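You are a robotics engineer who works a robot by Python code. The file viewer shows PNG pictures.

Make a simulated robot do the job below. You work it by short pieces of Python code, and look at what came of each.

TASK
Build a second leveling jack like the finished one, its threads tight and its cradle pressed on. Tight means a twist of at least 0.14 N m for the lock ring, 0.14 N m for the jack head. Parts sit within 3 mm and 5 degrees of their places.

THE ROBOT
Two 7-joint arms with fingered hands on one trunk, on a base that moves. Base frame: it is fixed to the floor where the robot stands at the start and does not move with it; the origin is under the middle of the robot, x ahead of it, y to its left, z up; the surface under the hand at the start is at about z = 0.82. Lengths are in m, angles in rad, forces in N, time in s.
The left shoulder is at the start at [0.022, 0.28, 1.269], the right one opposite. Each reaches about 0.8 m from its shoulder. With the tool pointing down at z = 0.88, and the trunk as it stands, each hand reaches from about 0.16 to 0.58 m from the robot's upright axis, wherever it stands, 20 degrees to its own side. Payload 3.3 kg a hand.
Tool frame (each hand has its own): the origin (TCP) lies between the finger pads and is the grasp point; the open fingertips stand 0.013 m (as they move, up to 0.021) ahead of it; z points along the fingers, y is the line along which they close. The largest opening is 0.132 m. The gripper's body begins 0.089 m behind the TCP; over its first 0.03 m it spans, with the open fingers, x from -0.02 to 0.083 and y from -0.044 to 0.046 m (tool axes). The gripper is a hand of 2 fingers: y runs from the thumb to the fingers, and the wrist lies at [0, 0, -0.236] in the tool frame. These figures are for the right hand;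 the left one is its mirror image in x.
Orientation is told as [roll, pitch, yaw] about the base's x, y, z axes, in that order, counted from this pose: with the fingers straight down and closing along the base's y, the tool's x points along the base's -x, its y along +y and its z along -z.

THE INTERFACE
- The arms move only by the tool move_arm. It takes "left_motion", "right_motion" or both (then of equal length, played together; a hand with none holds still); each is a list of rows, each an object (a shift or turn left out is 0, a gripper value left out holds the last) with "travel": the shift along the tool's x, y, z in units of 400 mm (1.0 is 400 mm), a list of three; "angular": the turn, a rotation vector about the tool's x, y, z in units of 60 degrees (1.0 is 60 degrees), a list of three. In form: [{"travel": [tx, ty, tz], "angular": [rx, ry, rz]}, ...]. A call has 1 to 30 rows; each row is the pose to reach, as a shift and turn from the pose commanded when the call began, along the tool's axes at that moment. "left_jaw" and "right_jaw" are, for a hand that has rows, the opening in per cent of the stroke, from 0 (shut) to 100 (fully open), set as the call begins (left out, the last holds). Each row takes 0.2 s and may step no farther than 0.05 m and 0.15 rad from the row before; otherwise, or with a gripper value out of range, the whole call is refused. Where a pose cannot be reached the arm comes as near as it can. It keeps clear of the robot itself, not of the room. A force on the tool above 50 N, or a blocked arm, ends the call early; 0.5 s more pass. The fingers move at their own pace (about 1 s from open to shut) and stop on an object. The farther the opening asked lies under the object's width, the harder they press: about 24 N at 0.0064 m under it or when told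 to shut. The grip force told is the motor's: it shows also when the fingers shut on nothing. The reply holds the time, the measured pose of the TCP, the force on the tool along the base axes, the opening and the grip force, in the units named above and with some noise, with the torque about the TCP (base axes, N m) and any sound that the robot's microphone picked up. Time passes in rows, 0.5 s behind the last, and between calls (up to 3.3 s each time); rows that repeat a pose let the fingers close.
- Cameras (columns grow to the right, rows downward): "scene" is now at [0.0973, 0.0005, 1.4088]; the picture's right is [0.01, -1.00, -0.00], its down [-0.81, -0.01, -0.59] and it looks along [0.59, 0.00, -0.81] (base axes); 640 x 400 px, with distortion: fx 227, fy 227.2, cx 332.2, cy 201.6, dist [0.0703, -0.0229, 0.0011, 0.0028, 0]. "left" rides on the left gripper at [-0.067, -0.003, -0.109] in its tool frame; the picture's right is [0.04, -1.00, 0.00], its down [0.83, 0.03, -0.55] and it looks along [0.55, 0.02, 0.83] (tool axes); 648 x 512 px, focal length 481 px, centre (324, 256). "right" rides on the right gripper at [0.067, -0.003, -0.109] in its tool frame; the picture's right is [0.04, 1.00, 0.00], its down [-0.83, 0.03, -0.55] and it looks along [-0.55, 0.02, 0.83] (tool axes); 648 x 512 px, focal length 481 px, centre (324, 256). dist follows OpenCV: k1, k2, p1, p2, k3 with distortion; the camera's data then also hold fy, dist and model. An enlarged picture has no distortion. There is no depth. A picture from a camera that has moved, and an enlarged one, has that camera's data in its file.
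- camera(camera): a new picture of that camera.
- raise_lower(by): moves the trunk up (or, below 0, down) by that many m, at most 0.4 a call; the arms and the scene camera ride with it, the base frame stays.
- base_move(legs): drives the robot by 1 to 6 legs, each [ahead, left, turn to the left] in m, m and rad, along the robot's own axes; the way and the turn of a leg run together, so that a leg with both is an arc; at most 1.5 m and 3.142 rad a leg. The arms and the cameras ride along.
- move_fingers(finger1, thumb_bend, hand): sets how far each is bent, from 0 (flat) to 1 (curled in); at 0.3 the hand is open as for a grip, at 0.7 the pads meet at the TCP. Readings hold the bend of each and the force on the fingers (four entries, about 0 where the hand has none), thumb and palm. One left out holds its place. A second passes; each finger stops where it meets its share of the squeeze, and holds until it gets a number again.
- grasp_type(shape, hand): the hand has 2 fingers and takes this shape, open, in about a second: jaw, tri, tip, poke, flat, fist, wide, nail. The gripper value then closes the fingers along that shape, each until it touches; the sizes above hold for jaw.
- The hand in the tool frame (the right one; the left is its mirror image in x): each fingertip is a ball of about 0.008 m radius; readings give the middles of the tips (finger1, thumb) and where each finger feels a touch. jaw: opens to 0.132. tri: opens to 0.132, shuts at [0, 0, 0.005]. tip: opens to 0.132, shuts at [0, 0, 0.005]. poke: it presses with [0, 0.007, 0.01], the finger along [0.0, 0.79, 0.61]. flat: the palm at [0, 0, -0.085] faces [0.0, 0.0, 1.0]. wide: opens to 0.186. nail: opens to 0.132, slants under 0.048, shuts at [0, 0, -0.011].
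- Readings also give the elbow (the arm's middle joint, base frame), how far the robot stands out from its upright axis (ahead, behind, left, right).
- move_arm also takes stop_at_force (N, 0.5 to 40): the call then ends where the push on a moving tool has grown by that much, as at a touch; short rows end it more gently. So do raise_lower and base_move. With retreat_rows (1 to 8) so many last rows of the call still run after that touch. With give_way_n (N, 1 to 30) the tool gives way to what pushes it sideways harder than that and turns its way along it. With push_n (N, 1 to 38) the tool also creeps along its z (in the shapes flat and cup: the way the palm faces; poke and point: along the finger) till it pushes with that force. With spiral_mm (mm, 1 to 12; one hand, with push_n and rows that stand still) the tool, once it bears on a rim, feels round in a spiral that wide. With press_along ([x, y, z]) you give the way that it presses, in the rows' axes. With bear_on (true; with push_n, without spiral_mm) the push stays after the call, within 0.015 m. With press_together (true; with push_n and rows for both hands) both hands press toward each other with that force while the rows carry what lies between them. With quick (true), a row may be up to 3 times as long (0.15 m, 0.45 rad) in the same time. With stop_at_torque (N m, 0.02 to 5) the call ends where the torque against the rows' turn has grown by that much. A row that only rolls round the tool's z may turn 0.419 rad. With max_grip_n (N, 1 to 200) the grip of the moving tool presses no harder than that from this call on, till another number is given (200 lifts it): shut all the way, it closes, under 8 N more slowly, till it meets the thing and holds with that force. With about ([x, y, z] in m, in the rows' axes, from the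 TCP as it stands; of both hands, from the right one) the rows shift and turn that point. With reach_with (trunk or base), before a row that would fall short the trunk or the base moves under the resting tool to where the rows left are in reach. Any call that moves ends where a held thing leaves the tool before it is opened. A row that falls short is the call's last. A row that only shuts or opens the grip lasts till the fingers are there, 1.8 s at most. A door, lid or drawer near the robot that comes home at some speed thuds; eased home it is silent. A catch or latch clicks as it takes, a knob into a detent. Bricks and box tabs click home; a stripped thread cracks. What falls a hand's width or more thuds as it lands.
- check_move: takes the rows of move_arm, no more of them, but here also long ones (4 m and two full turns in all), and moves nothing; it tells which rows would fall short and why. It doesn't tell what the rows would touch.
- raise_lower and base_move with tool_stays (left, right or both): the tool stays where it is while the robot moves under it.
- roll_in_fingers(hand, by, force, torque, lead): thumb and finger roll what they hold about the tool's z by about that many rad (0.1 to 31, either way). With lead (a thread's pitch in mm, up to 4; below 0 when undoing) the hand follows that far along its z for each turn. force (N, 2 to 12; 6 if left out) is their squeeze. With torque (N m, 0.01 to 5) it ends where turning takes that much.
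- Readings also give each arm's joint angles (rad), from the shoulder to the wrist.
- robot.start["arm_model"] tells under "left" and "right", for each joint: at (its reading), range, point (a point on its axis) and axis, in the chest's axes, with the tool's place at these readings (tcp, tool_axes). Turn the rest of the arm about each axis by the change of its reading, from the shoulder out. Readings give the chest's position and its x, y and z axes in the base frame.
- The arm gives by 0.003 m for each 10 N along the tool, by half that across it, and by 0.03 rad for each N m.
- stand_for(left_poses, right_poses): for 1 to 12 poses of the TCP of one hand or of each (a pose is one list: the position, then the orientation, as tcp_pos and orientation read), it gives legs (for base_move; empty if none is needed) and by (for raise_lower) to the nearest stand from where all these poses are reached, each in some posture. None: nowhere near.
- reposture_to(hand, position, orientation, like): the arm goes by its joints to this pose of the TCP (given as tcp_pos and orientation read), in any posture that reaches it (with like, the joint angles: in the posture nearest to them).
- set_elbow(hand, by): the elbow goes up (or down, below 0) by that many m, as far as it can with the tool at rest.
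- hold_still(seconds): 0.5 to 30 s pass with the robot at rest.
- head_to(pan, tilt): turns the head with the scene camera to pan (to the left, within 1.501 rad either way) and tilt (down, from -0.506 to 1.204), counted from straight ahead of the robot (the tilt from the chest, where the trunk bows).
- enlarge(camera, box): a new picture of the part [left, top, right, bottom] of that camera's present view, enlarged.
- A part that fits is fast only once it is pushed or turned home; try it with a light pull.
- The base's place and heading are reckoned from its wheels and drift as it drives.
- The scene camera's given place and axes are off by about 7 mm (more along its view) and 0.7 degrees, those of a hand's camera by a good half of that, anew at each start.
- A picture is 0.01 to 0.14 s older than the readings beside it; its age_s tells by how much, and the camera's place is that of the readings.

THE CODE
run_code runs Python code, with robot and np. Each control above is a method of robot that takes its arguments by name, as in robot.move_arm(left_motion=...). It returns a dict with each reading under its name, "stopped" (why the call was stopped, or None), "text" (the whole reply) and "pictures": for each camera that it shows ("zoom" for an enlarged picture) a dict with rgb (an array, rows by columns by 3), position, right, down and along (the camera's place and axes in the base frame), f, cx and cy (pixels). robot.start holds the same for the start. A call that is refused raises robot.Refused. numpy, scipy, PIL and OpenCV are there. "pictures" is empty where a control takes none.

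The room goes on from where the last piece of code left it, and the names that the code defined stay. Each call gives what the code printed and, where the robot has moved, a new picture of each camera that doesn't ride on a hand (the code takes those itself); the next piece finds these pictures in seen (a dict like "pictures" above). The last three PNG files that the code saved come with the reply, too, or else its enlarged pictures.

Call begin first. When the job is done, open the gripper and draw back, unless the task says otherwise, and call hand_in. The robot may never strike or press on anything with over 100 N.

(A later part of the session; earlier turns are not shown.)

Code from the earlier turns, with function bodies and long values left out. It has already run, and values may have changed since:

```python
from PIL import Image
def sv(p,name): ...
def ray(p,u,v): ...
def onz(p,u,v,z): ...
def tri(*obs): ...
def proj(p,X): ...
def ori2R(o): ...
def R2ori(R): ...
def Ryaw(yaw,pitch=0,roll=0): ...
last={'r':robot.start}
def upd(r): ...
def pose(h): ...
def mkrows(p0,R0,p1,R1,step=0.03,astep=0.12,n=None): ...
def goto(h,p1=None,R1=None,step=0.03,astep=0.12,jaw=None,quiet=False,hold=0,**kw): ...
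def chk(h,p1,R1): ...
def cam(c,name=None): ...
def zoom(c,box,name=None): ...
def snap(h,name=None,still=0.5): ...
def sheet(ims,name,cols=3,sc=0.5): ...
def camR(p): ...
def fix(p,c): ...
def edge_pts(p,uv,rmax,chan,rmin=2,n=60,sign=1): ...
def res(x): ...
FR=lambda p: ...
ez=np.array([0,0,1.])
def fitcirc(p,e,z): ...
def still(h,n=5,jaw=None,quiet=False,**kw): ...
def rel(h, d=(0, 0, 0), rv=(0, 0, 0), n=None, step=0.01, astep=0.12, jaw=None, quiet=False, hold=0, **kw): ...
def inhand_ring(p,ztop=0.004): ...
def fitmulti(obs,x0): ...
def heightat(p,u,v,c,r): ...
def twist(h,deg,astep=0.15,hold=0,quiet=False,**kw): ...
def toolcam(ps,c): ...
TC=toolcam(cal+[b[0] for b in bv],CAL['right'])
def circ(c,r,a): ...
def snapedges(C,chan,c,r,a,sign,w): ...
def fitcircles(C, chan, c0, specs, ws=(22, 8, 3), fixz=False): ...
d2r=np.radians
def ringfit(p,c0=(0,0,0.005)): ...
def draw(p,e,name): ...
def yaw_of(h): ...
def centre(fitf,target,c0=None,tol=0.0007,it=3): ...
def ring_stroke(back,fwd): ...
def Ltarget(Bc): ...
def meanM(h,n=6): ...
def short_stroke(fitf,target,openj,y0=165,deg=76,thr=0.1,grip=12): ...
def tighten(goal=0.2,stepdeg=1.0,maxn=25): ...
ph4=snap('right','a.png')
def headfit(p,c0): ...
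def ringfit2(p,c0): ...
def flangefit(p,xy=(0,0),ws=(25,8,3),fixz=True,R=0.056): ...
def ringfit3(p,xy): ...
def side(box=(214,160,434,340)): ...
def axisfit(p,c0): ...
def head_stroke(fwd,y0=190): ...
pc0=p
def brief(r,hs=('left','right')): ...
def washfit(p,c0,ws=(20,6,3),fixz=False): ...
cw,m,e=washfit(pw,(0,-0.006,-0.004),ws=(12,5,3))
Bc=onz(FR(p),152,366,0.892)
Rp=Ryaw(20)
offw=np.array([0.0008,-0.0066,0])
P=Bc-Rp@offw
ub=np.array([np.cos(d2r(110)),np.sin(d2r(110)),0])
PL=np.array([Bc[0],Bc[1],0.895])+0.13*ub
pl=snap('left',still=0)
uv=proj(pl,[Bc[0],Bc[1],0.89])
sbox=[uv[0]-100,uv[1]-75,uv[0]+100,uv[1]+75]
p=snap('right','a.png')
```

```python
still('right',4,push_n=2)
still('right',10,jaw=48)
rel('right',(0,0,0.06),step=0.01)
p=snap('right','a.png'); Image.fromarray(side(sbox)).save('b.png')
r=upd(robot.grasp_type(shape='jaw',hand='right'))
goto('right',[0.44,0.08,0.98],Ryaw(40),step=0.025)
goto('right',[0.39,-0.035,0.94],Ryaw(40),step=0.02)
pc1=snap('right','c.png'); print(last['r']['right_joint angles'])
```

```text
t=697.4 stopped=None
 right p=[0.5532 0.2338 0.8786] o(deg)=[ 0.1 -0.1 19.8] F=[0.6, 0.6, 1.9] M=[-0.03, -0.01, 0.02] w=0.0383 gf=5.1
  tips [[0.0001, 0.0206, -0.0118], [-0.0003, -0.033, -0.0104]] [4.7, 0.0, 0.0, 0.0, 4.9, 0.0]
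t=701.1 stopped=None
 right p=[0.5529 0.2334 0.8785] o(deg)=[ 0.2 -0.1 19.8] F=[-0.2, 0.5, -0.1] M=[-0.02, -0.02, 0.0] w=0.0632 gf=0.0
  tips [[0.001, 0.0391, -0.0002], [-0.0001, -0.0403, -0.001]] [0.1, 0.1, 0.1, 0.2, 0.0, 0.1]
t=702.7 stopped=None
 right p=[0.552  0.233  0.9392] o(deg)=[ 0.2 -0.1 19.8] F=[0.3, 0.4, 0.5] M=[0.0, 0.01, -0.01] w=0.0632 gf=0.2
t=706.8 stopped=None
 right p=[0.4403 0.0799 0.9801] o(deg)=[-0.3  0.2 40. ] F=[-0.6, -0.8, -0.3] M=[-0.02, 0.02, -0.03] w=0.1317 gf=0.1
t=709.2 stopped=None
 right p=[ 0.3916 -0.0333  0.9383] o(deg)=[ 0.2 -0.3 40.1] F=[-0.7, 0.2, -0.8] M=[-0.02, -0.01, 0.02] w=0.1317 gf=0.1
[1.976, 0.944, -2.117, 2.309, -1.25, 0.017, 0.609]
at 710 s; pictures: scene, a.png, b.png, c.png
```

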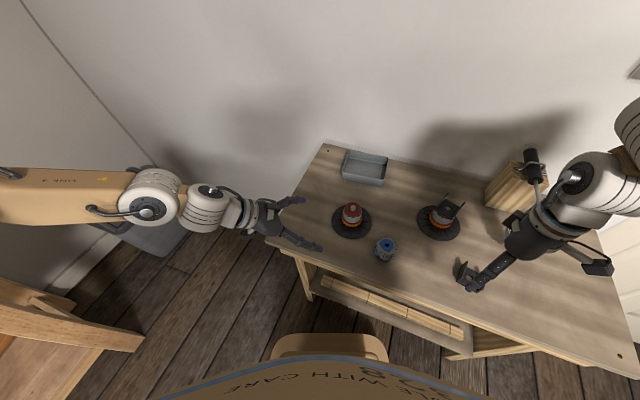

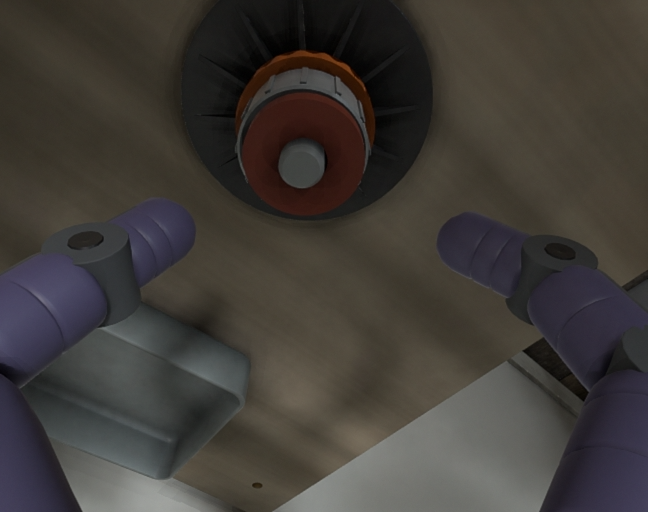

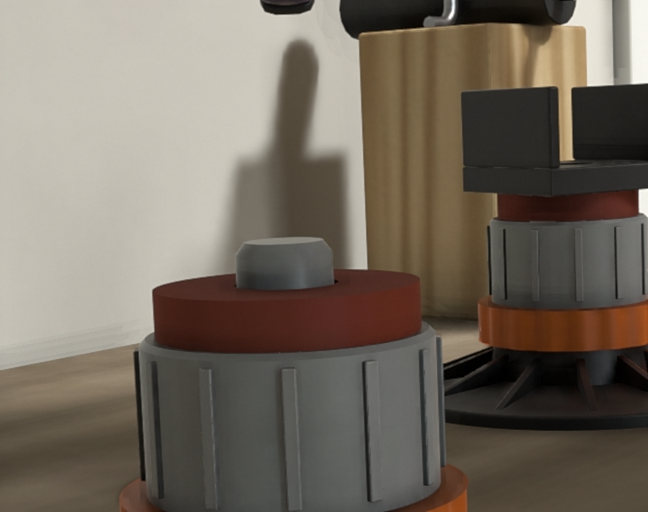

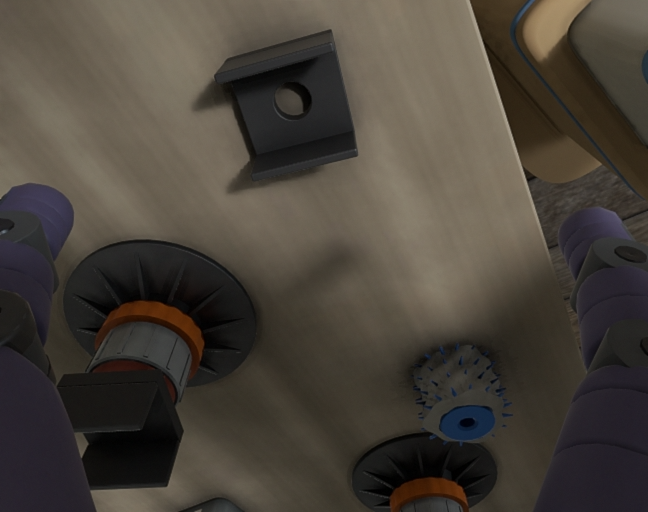

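```python
zc=zoom('right',[195,15,385,195],'a.png')
q=FR(pc1)
for z_ in (0.848,0.852):
    A=[onz(q,*uv,z_) for uv in [(216,77),(333,43),(357,155),(253,179)]]
    print(z_,np.mean(A,0),[round(float(np.linalg.norm(A[i]-A[(i+1)%4])),4) for i in range(4)],[round(float(np.degrees(np.arctan2(*(A[(i+1)%4]-A[i])[1::-1]))),1) for i in range(4)])
print('hole',onz(q,293,100,0.828))
q4=FR(ph4); A=[onz(q4,*uv,0.915) for uv in [(256,479),(368,436)]]; print('fin wall az',np.degrees(np.arctan2(*(A[1]-A[0])[1::-1])))
q0=FR(pc0); A=[onz(q0,*uv,0.915) for uv in [(98,441),(190,431),(134,488),(218,481)]]; print('fin wall az',np.degrees(np.arctan2(*(A[1]-A[0])[1::-1])),np.degrees(np.arctan2(*(A[3]-A[2])[1::-1])))
```

```text
0.848 [ 0.3967 -0.0462  0.848 ] [0.0475, 0.046, 0.0471, 0.0449] [148.5, 56.9, -32.9, -122.5]
0.852 [ 0.3955 -0.0468  0.852 ] [0.0466, 0.0451, 0.0461, 0.044] [148.5, 56.9, -32.9, -122.5]
hole [ 0.3955 -0.0469  0.828 ]
fin wall az -44.90573703674869
fin wall az 134.9560972457463 133.48079628740385
at 710 s; pictures: a.png
```

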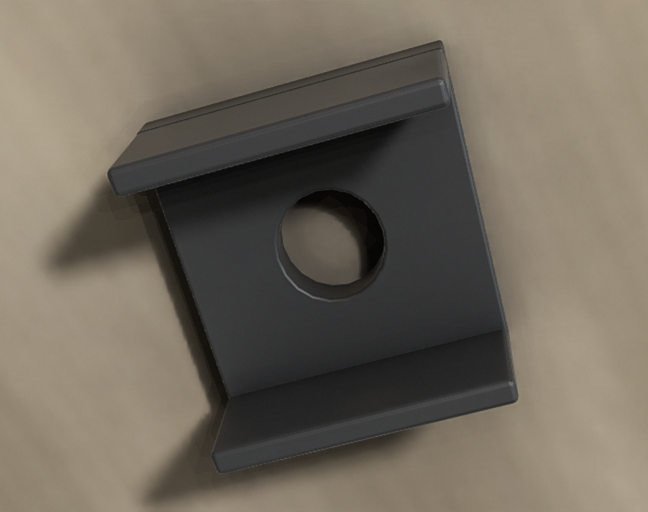

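```python
C=np.array([0.3955,-0.047,0.828]); Rc=Ryaw(-32.2)
chk('right',[C[0],C[1],0.838],Rc)
goto('right',[C[0],C[1],0.92],Rc,jaw=52,hold=6)
still('right',10)
goto('right',[C[0],C[1],0.875],Rc,step=0.008,hold=1)
p=snap('right','a.png')
def holefit(p,c0,r=0.0083,ws=(14,5,3),fixz=True):
    im=p['rgb'].astype(float); ch=im.mean(2)+2*(im[...,0]-im[...,2])
    return fitcircles(TC,ch,c0,[(r,0,d2r(np.linspace(0,360,40,endpoint=False)),0)],ws=ws,fixz=fixz)
zc=zoom('right',[230,90,420,280],'b.png')
```

```text
every row is in reach
right fingertips at the last pose, as now bent (base frame): [[0.433, 0.015, 0.834], [0.354, -0.111, 0.834]]
t=713.2 stopped=None
 right p=[ 0.3942 -0.0476  0.9214] o(deg)=[  0.2   0.2 -32.4] F=[0.3, -1.3, 0.3] M=[0.0, 0.02, 0.04] w=0.0691 gf=0.0
t=715.3 stopped=None
 right p=[ 0.3941 -0.0476  0.9214] o(deg)=[  0.2   0.2 -32.4] F=[0.2, -0.6, -0.4] M=[-0.01, -0.01, 0.0] w=0.0691 gf=0.1
  tips [[-0.0003, 0.0424, 0.005], [0.0004, -0.043, 0.0051]] [0.0, 0.1, 0.0, 0.0, 0.0, 0.0]
t=717.2 stopped=None
 right p=[ 0.3941 -0.047   0.8743] o(deg)=[ -0.1  -0.2 -32. ] F=[-0.5, 0.1, -1.0] M=[0.01, 0.04, 0.01] w=0.0691 gf=0.0
at 718 s; pictures: scene, a.png, b.png
```

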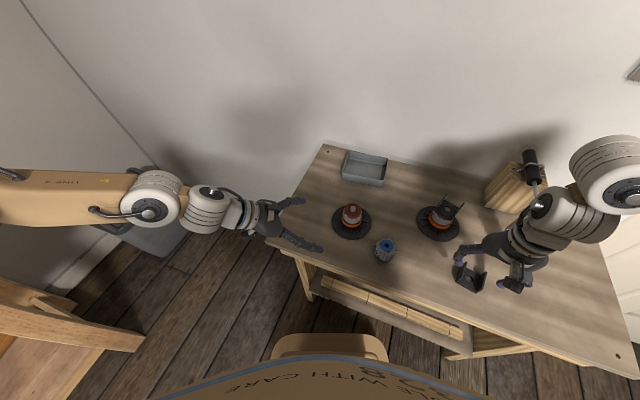

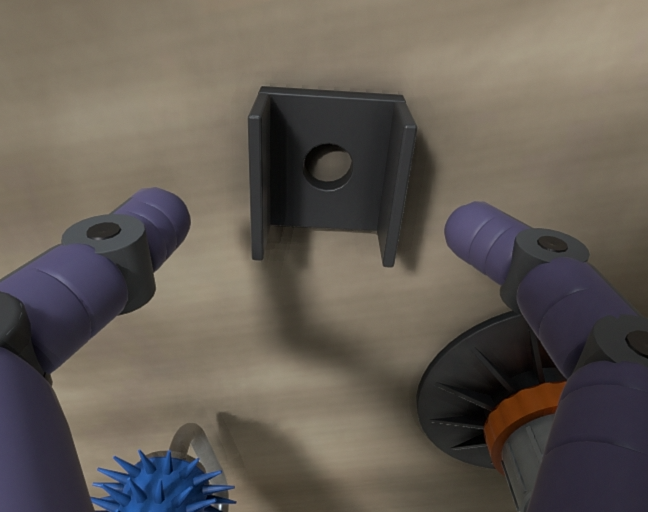

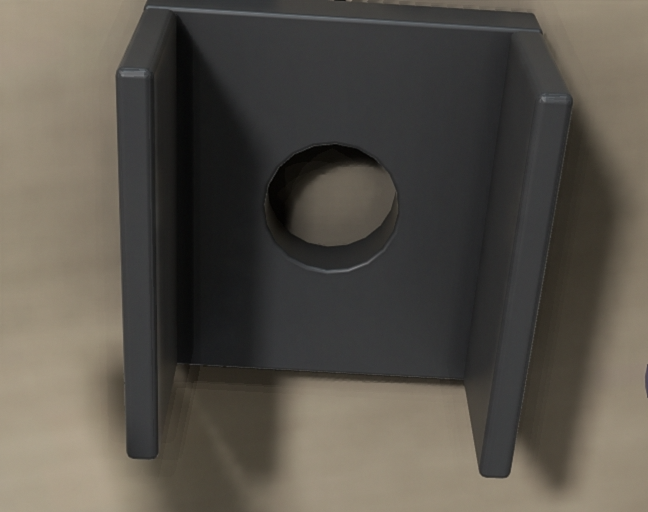

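```python
tz=p['tcp'][2]
hc=onz(TC,328,166.5,tz-0.828); print('hole',hc)
A=[onz(TC,*uv,tz-0.850) for uv in [(249,117),(416,125),(394,266),(252,259)]]; print(np.mean(A,0),[np.round(A[(i+1)%4]-A[i],4) for i in range(4)])
d=np.array([(hc[0]+np.mean(A,0)[0])/2,hc[1],tz-0.8385])
rel('right',p['R']@d,step=0.005,stop_at_force=4,hold=1)
p=snap('right','a.png'); tz=p['tcp'][2]
c,m,e=holefit(p,(0,0,tz-0.828)); print(c,m)
if m<0.35 and np.abs(c[:2]).max()<0.003:
    if np.abs(c[:2]).max()>0.0008: rel('right',p['R']@np.array([c[0],c[1],0]),n=1,hold=2)
    still('right',6,jaw=0,max_grip_n=16)
    rel('right',(0,0,0.04),step=0.008)
    pk=snap('right'); c,m,e=holefit(pk,(0,0,tz-0.828)); print(c,m); draw(pk,e,'b.png')
```

```text
hole [0.0015 0.0023 0.0464]
[0.0007 0.0021 0.0244] [array([0.0004, 0.0457, 0.    ]), array([-0.0471,  0.0004,  0.    ]), array([ 0.0001, -0.0465,  0.    ]), array([0.0466, 0.0004, 0.    ])]
t=719.8 stopped=None
 right p=[ 0.3958 -0.047   0.8387] o(deg)=[ -0.1  -0.2 -32. ] F=[0.0, -0.2, -0.3] M=[-0.02, 0.03, 0.03] w=0.0691 gf=0.1
[ 0.0007 -0.0002  0.0107] 0.06902428449233507
t=722.5 stopped=None
 right p=[ 0.3958 -0.047   0.8386] o(deg)=[ -0.1  -0.2 -32. ] F=[1.1, 0.1, -0.7] M=[0.02, 0.01, -0.03] w=0.0416 gf=16.3
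  tips [[0.0002, 0.0292, 0.0044], [0.0, -0.0282, 0.0039]] [15.3, 0.0, 0.0, 0.0, 15.2, 0.0]
t=724.1 stopped=None
 right p=[ 0.3956 -0.0442  0.8795] o(deg)=[  0.1  -0.3 -32. ] F=[-0.8, -0.1, 0.4] M=[0.0, -0.02, -0.02] w=0.0416 gf=16.0
[0.0004 0.0003 0.0107] 0.11422337365463685
at 725 s; pictures: scene, a.png, b.png
```

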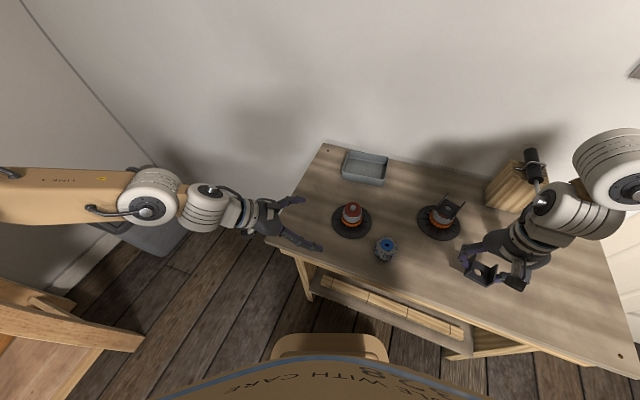

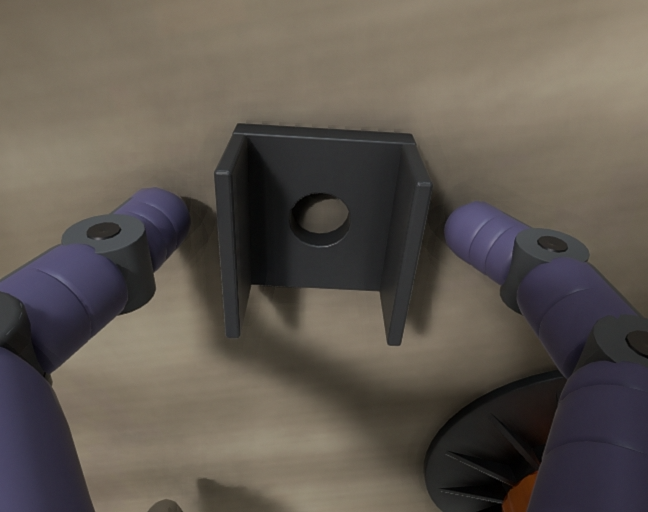

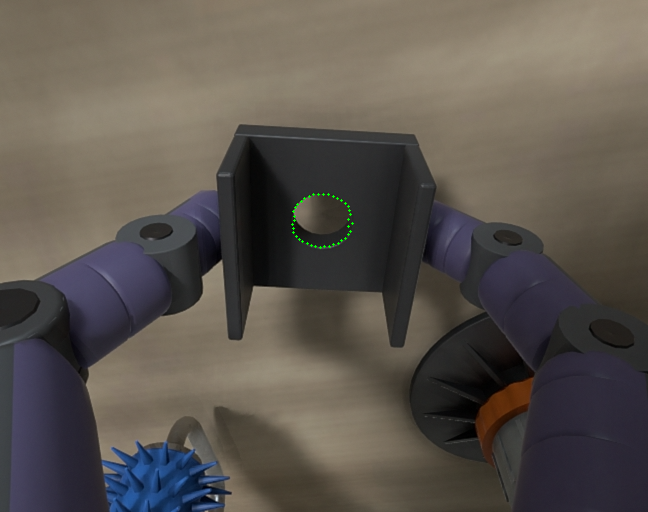

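```python
Bc=np.array([0.5547,0.2273,0.892]); Rk=Ryaw(-45.5)
goto('right',[0.41,0.02,0.98],Rc,step=0.02)
goto('right',[Bc[0],Bc[1],0.97],Rk,step=0.025)
goto('right',[Bc[0],Bc[1],0.922],Rk,step=0.008,hold=2)
p=snap('right','a.png'); Image.fromarray(side(sbox)).save('b.png')
print(flangefit(p,(0.002,0),fixz=False)[:2], holefit(p,(0.0004,0.0003,0.0107),ws=(5,3))[:2])
zoom('right',[250,160,390,280],'c.png')
```

```text
t=726.6 stopped=None
 right p=[0.4103 0.0197 0.9792] o(deg)=[ -0.4   0.  -32.4] F=[-0.7, 0.3, -0.3] M=[-0.01, -0.01, 0.01] w=0.0416 gf=16.3
t=729.9 stopped=None
 right p=[0.5542 0.2287 0.9708] o(deg)=[  0.2   0.  -45.4] F=[0.3, 0.4, 0.2] M=[-0.01, 0.01, -0.03] w=0.0415 gf=16.7
t=731.7 stopped=None
 right p=[0.5548 0.2263 0.9231] o(deg)=[  0.1   0.  -45.4] F=[-0.5, -0.6, -1.6] M=[-0.01, 0.0, 0.0] w=0.0415 gf=16.5
(array([0.0037, 0.0013, 0.0954]), 0.06765982868205817) (array([0.0002, 0.0001, 0.0107]), 0.16007729133898224)
at 732 s; pictures: scene, a.png, b.png, c.png
```

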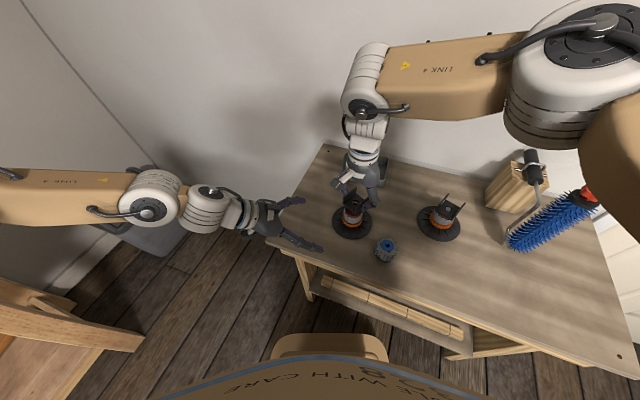

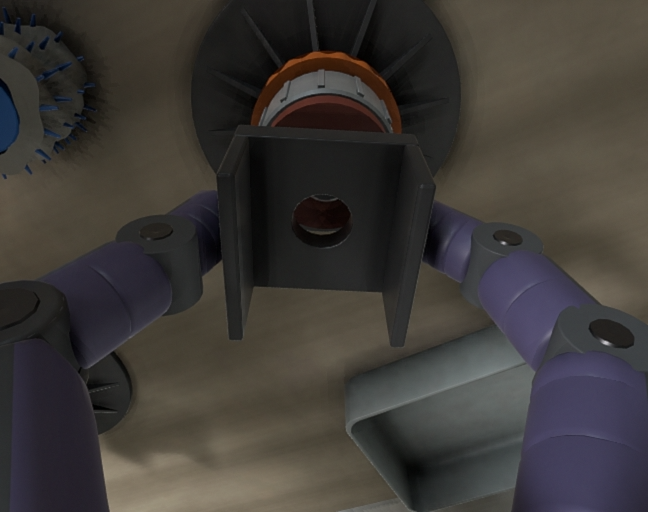

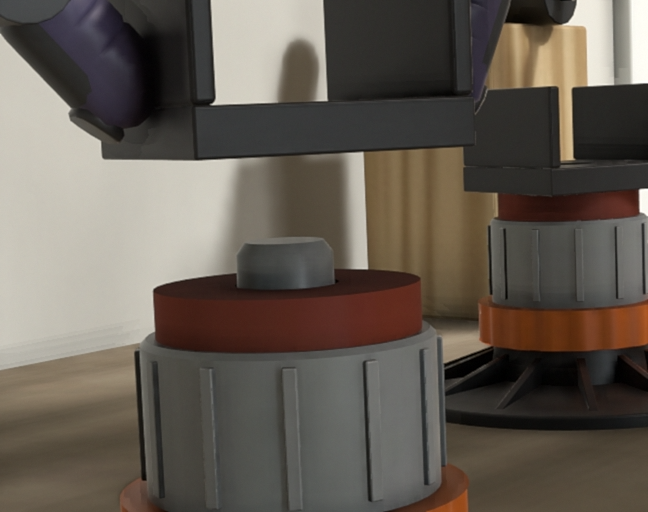

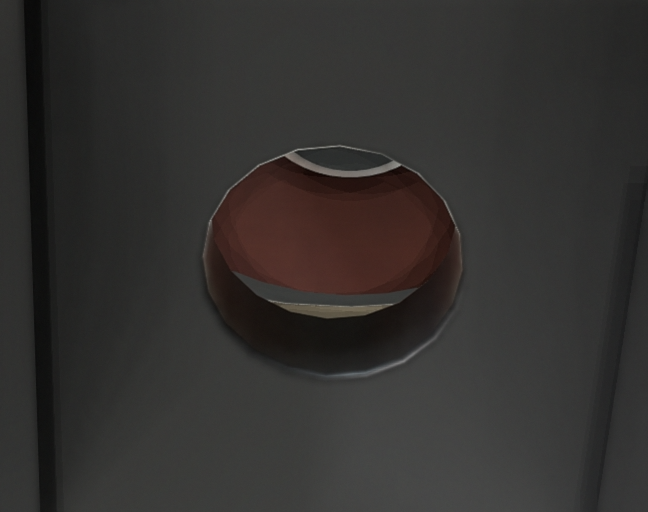

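```python
rel('right',p['R']@np.array([0.0015,0.001,0.0105]),n=4,hold=2)
p=snap('right'); Image.fromarray(side(sbox)).save('b.png')
print(flangefit(p,(0.002,0),fixz=False)[:2], holefit(p,(0.0004,0.0003,0.0107),ws=(5,3))[:2])
zc=zoom('right',[250,160,390,280],'c.png')
```

```text
t=733.5 stopped=None
 right p=[0.5547 0.2282 0.9111] o(deg)=[  0.2   0.  -45.4] F=[0.2, -0.4, -0.4] M=[-0.03, -0.01, -0.03] w=0.0415 gf=15.7
(array([0.0021, 0.0002, 0.0845]), 0.04456334919362287) (array([0.0001, 0.0003, 0.0107]), 0.1052285848271526)
at 734 s; pictures: scene, b.png, c.png
```

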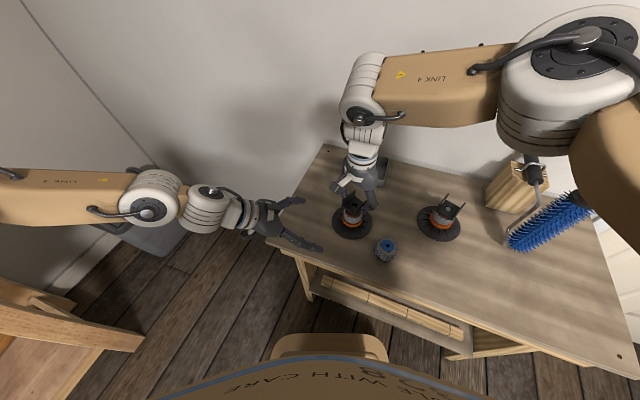

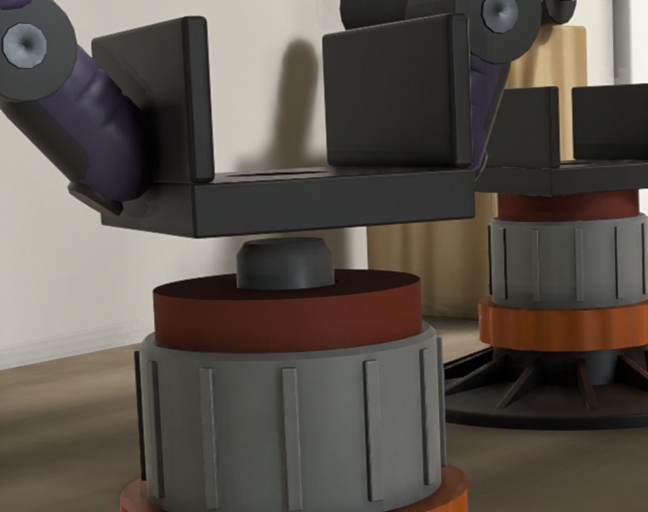

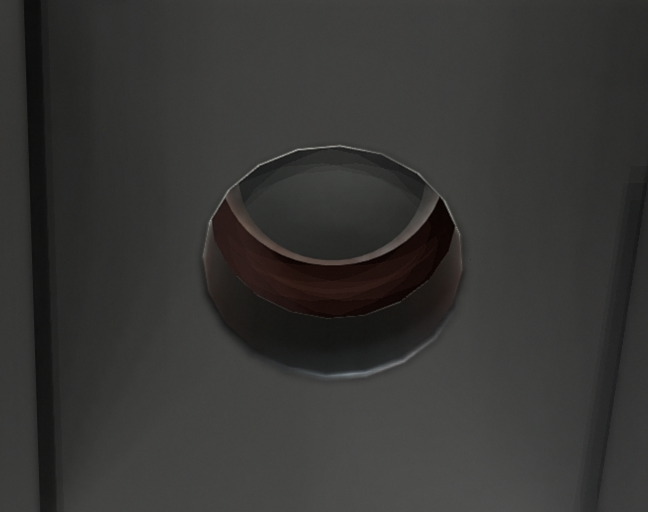

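```python
r=rel('right',(0,0,-0.013),step=0.0007,stop_at_force=4)
p=snap('right'); Image.fromarray(side(sbox)).save('b.png'); brief(last['r'],('right',))
print(flangefit(p,(0.002,0),fixz=False)[:2], holefit(p,(0.0004,0.0003,0.0107),ws=(5,3))[:2])
zc=zoom('right',[250,160,390,280],'c.png')
```

```text
t=738.4 stopped=stopped in row 19 (right hand): the force on the tool changed by as much as was asked; the commanded pose now lies on the row's line, as far along as the tool got
 right p=[0.5541 0.2296 0.9013] o(deg)=[  0.2   0.  -45.4] F=[0.7, -0.2, -0.2] M=[-0.03, 0.03, 0.01] w=0.0420 gf=15.5
  !! heard: snap
t=739.0 stopped=None
 right p=[0.554  0.2294 0.9012] o(deg)=[  0.2   0.  -45.4] F=[0.1, 0.5, 0.5] M=[0.01, -0.03, 0.01] w=0.0420 gf=15.7
(array([0.0013, 0.0004, 0.075 ]), 0.03799076285013192) (array([-0.0001,  0.0005,  0.0107]), 0.15877425345749324)
at 739 s; pictures: scene, b.png, c.png
```

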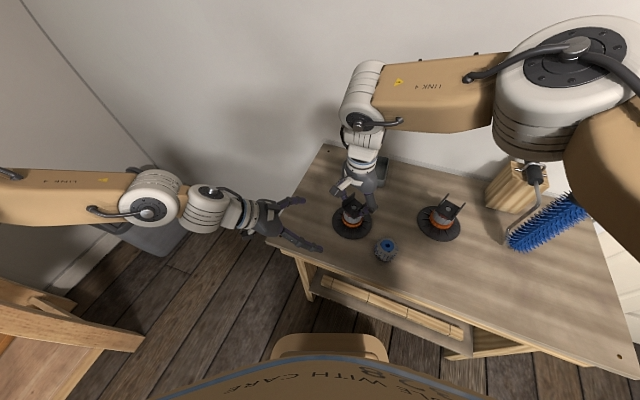

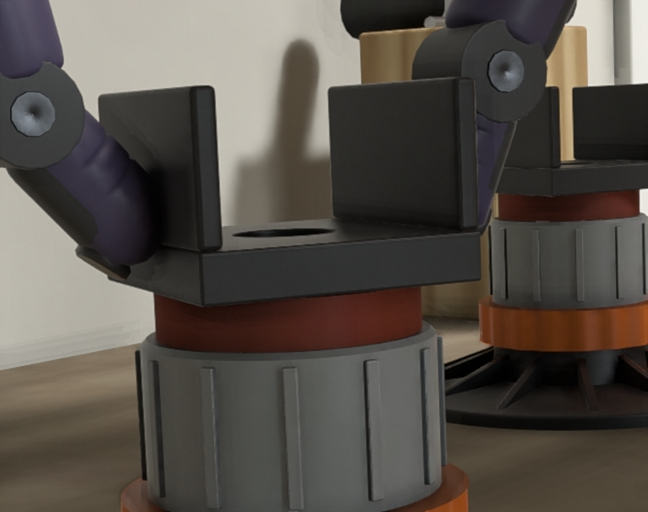

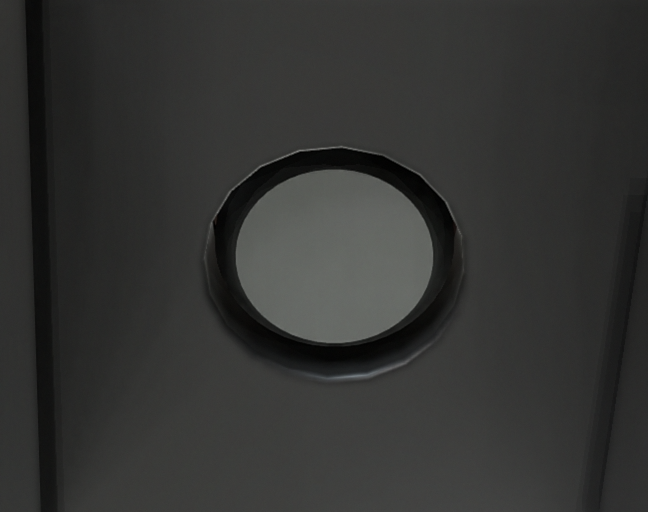

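```python
still('right',8,push_n=15)
s0=side(sbox)
still('right',6,push_n=1)
uv=proj(pl,[Bc[0],Bc[1],0.865]); wbox=[uv[0]-150,uv[1]-130,uv[0]+150,uv[1]+130]
w0=side(wbox)
rel('right',(0,0,0.004),step=0.001,hold=2)
r=upd(robot.hold_still(seconds=1)); print(r['right_mean force'])
w1=side(wbox)
r=rel('right',(0,0,-0.007),step=0.0007,stop_at_force=4)
sheet([w0,w1],'a.png',2,1); Image.fromarray(s0).save('b.png')
```

```text
t=741.0 stopped=None
 right p=[0.5546 0.2276 0.8999] o(deg)=[  0.1   0.3 -45.3] F=[-1.5, 0.2, 14.9] M=[-0.01, 0.03, -0.01] w=0.0429 gf=16.2
  tips [[0.0002, 0.0292, 0.0044], [0.0, -0.0282, 0.0039]] [17.5, 0.0, 0.1, 0.0, 18.0, 0.0]
t=742.5 stopped=None
 right p=[0.5547 0.229  0.9025] o(deg)=[ -0.1   0.3 -45.3] F=[-0.3, -0.2, 0.1] M=[0.05, -0.02, 0.0] w=0.0427 gf=16.6
  tips [[0.0002, 0.0292, 0.0044], [0.0, -0.0282, 0.0039]] [15.6, 0.1, 0.0, 0.0, 15.8, 0.0]
t=743.9 stopped=None
 right p=[0.5532 0.2276 0.9037] o(deg)=[ -0.1   0.3 -45.4] F=[1.1, -0.4, -2.0] M=[0.03, -0.01, 0.0] w=0.0426 gf=16.3
[0.01, -0.01, -1.82]
t=747.5 stopped=stopped in row 10 (right hand): the force on the tool changed by as much as was asked; the commanded pose now lies on the row's line, as far along as the tool got
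 right p=[0.5554 0.2286 0.9021] o(deg)=[ -0.1   0.3 -45.4] F=[0.6, 0.0, 0.0] M=[0.05, -0.05, 0.03] w=0.0426 gf=16.2
at 748 s; pictures: scene, a.png, b.png
```

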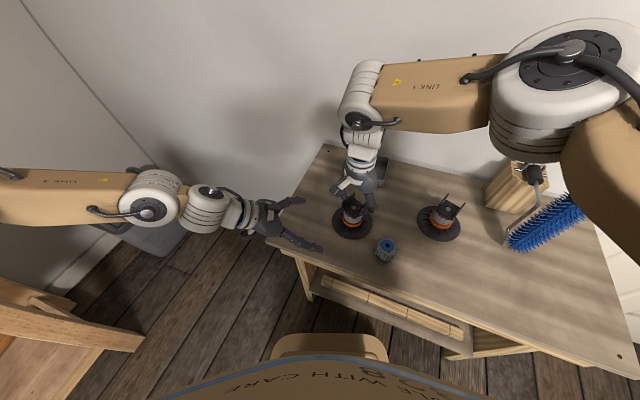

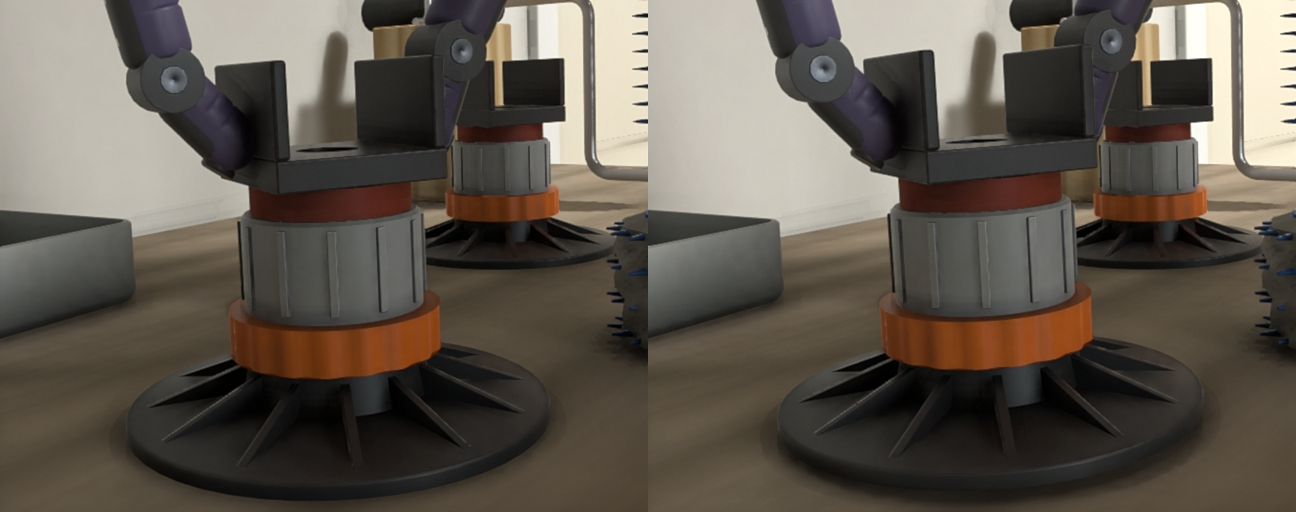

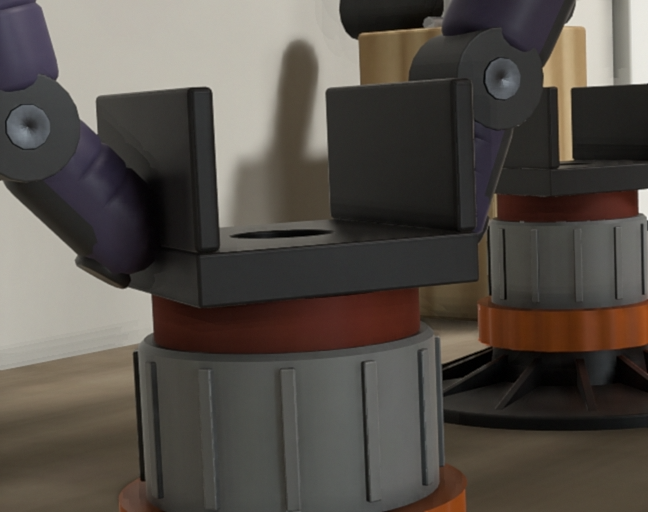

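```python
still('right',4,push_n=2)
still('right',8,jaw=60)
rel('right',(0,0,0.10),step=0.012)
goto('right',[0.42,0.02,1.10],Ryaw(10),step=0.03)
pl=snap('left')
def crop(Xc):
    d=np.linalg.norm(Xc-pl['position']); uv=proj(pl,Xc); s=0.075/d*pl['f']
    return zoom('left',[uv[0]-s,uv[1]-s*0.79,uv[0]+s,uv[1]+s*0.79])
za=crop(np.array([0.555,0.228,0.868])); zb=crop(np.array([0.553,-0.018,0.868]))
sheet([za['rgb'][::-1,::-1],zb['rgb'][::-1,::-1]],'a.png',2,1)
zoom('scene',[310,170,490,270],'b.png')
```

```text
t=748.5 stopped=None
 right p=[0.5554 0.2285 0.9019] o(deg)=[ -0.1   0.3 -45.4] F=[-0.3, 1.0, 0.5] M=[0.04, -0.04, -0.01] w=0.0426 gf=16.1
  tips [[0.0002, 0.0292, 0.0044], [0.0, -0.0279, 0.0041]] [15.7, 0.0, 0.0, 0.0, 15.6, 0.1]
t=751.1 stopped=None
 right p=[0.5546 0.2283 0.9   ] o(deg)=[ -0.2   0.3 -45.4] F=[-0.1, 0.4, 0.0] M=[0.01, -0.02, 0.01] w=0.0786 gf=0.1
  tips [[0.0005, 0.048, 0.0058], [-0.0003, -0.0486, 0.0039]] [0.0, 0.0, 0.0, 0.1, 0.1, 0.0]
t=753.4 stopped=None
 right p=[0.5525 0.2284 1.0025] o(deg)=[ -0.1   0.3 -45.4] F=[-1.2, 0.2, -0.2] M=[0.0, 0.0, 0.01] w=0.0786 gf=0.1
t=755.6 stopped=None
 right p=[0.4199 0.0184 1.0964] o(deg)=[ 0.3 -0.3 10. ] F=[1.6, -0.8, -0.3] M=[-0.02, 0.02, 0.0] w=0.0786 gf=0.0
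at 756 s; pictures: scene, a.png, b.png
```

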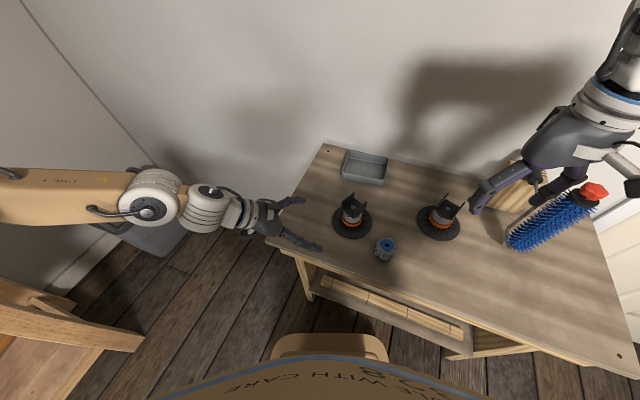

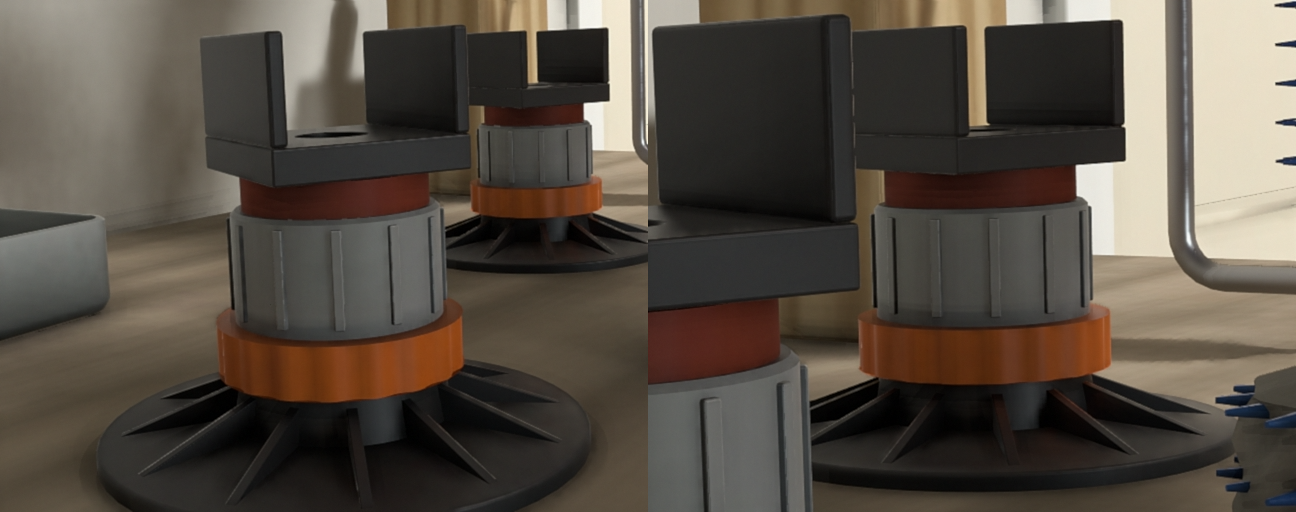

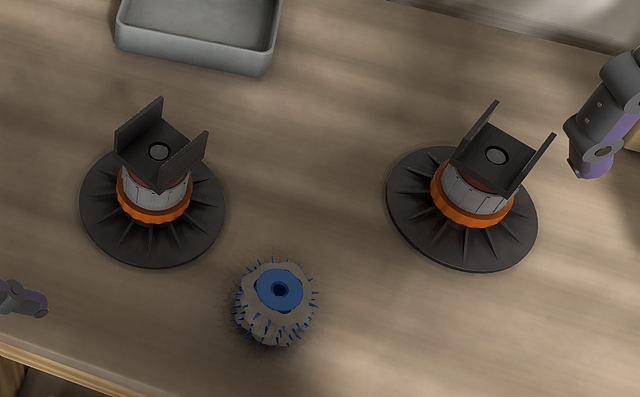

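```python
def stack(z,uL,uR,vmid,uc,vs):
    f=lambda u,v:(647-u,511-v)
    o,d1=ray(z,*f(uL,vmid[0])); _,d2=ray(z,*f(uR,vmid[1])); a1=d1[:2]/np.linalg.norm(d1[:2]); a2=d2[:2]/np.linalg.norm(d2[:2])
    half=np.arccos(a1@a2)/2; m=(a1+a2)/np.linalg.norm(a1+a2); c=o[:2]+m*0.029/np.sin(half)
    h=[heightat(z,*f(uc,v),c,r_) for v,r_ in vs]; return c,np.round((np.array(h)-h[0])*1000,1)
print('new',stack(za,218,463,(345,335),340,[(403,.029),(346,.029),(225,.0245),(218,.022)]))
print('ref',stack(zb,211,463,(345,335),338,[(384,.029),(331,.029),(212,.0245),(207,.022)]))
goto('left',[0.47,0.42,0.98],Ryaw(120,35))
goto('left',[0.38,0.52,1.08],Ryaw(150,5))
goto('right',[0.38,0.04,1.12],Ryaw(10),jaw=100,hold=4)
r=upd(robot.hold_still(seconds=2)); brief(r)
zoom('scene',[290,120,640,340],'a.png')
```

```text
new (array([0.5537, 0.2221]), array([ 0. , 12.4, 37.5, 38.7]))
ref (array([ 0.5511, -0.0216]), array([ 0. , 11.7, 37.5, 38.4]))
t=757.5 stopped=None
 left p=[0.4711 0.4192 0.9797] o(deg)=[ -0.2  35.4 120.1] F=[-0.1, -0.2, -0.2] M=[-0.02, -0.04, 0.0] w=0.1312 gf=0.1
t=759.4 stopped=None
 left p=[0.3816 0.5214 1.0834] o(deg)=[ -0.2   4.9 149.5] F=[-0.7, 0.4, -0.3] M=[0.0, 0.0, -0.02] w=0.1312 gf=0.1
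t=761.5 stopped=None
 right p=[0.3817 0.0405 1.1214] o(deg)=[0.1 0.  9.9] F=[0.7, -0.6, 0.5] M=[0.01, 0.0, 0.0] w=0.1310 gf=0.0
t=763.5 stopped=None
 left p=[0.3814 0.521  1.0831] o(deg)=[ -0.2   4.6 149.6] F=[0.7, 0.5, 0.3] M=[0.0, -0.04, -0.01] w=0.1312 gf=0.0
 right p=[0.3816 0.0404 1.1215] o(deg)=[0.1 0.  9.9] F=[-0.7, 0.1, 0.0] M=[0.01, -0.02, -0.03] w=0.1310 gf=0.0
at 763 s; pictures: scene, a.png
```

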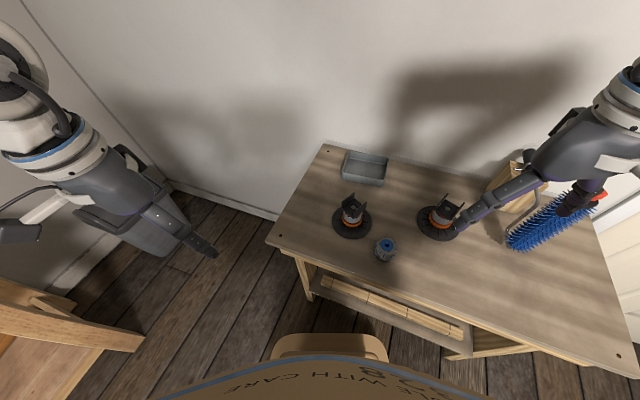

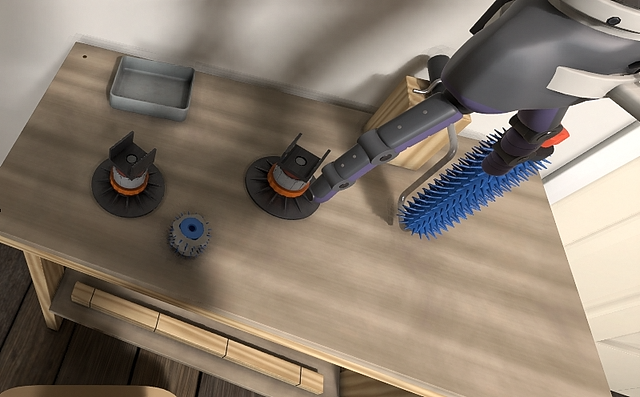

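Request:
hand_in()

```text
Handed in.
```

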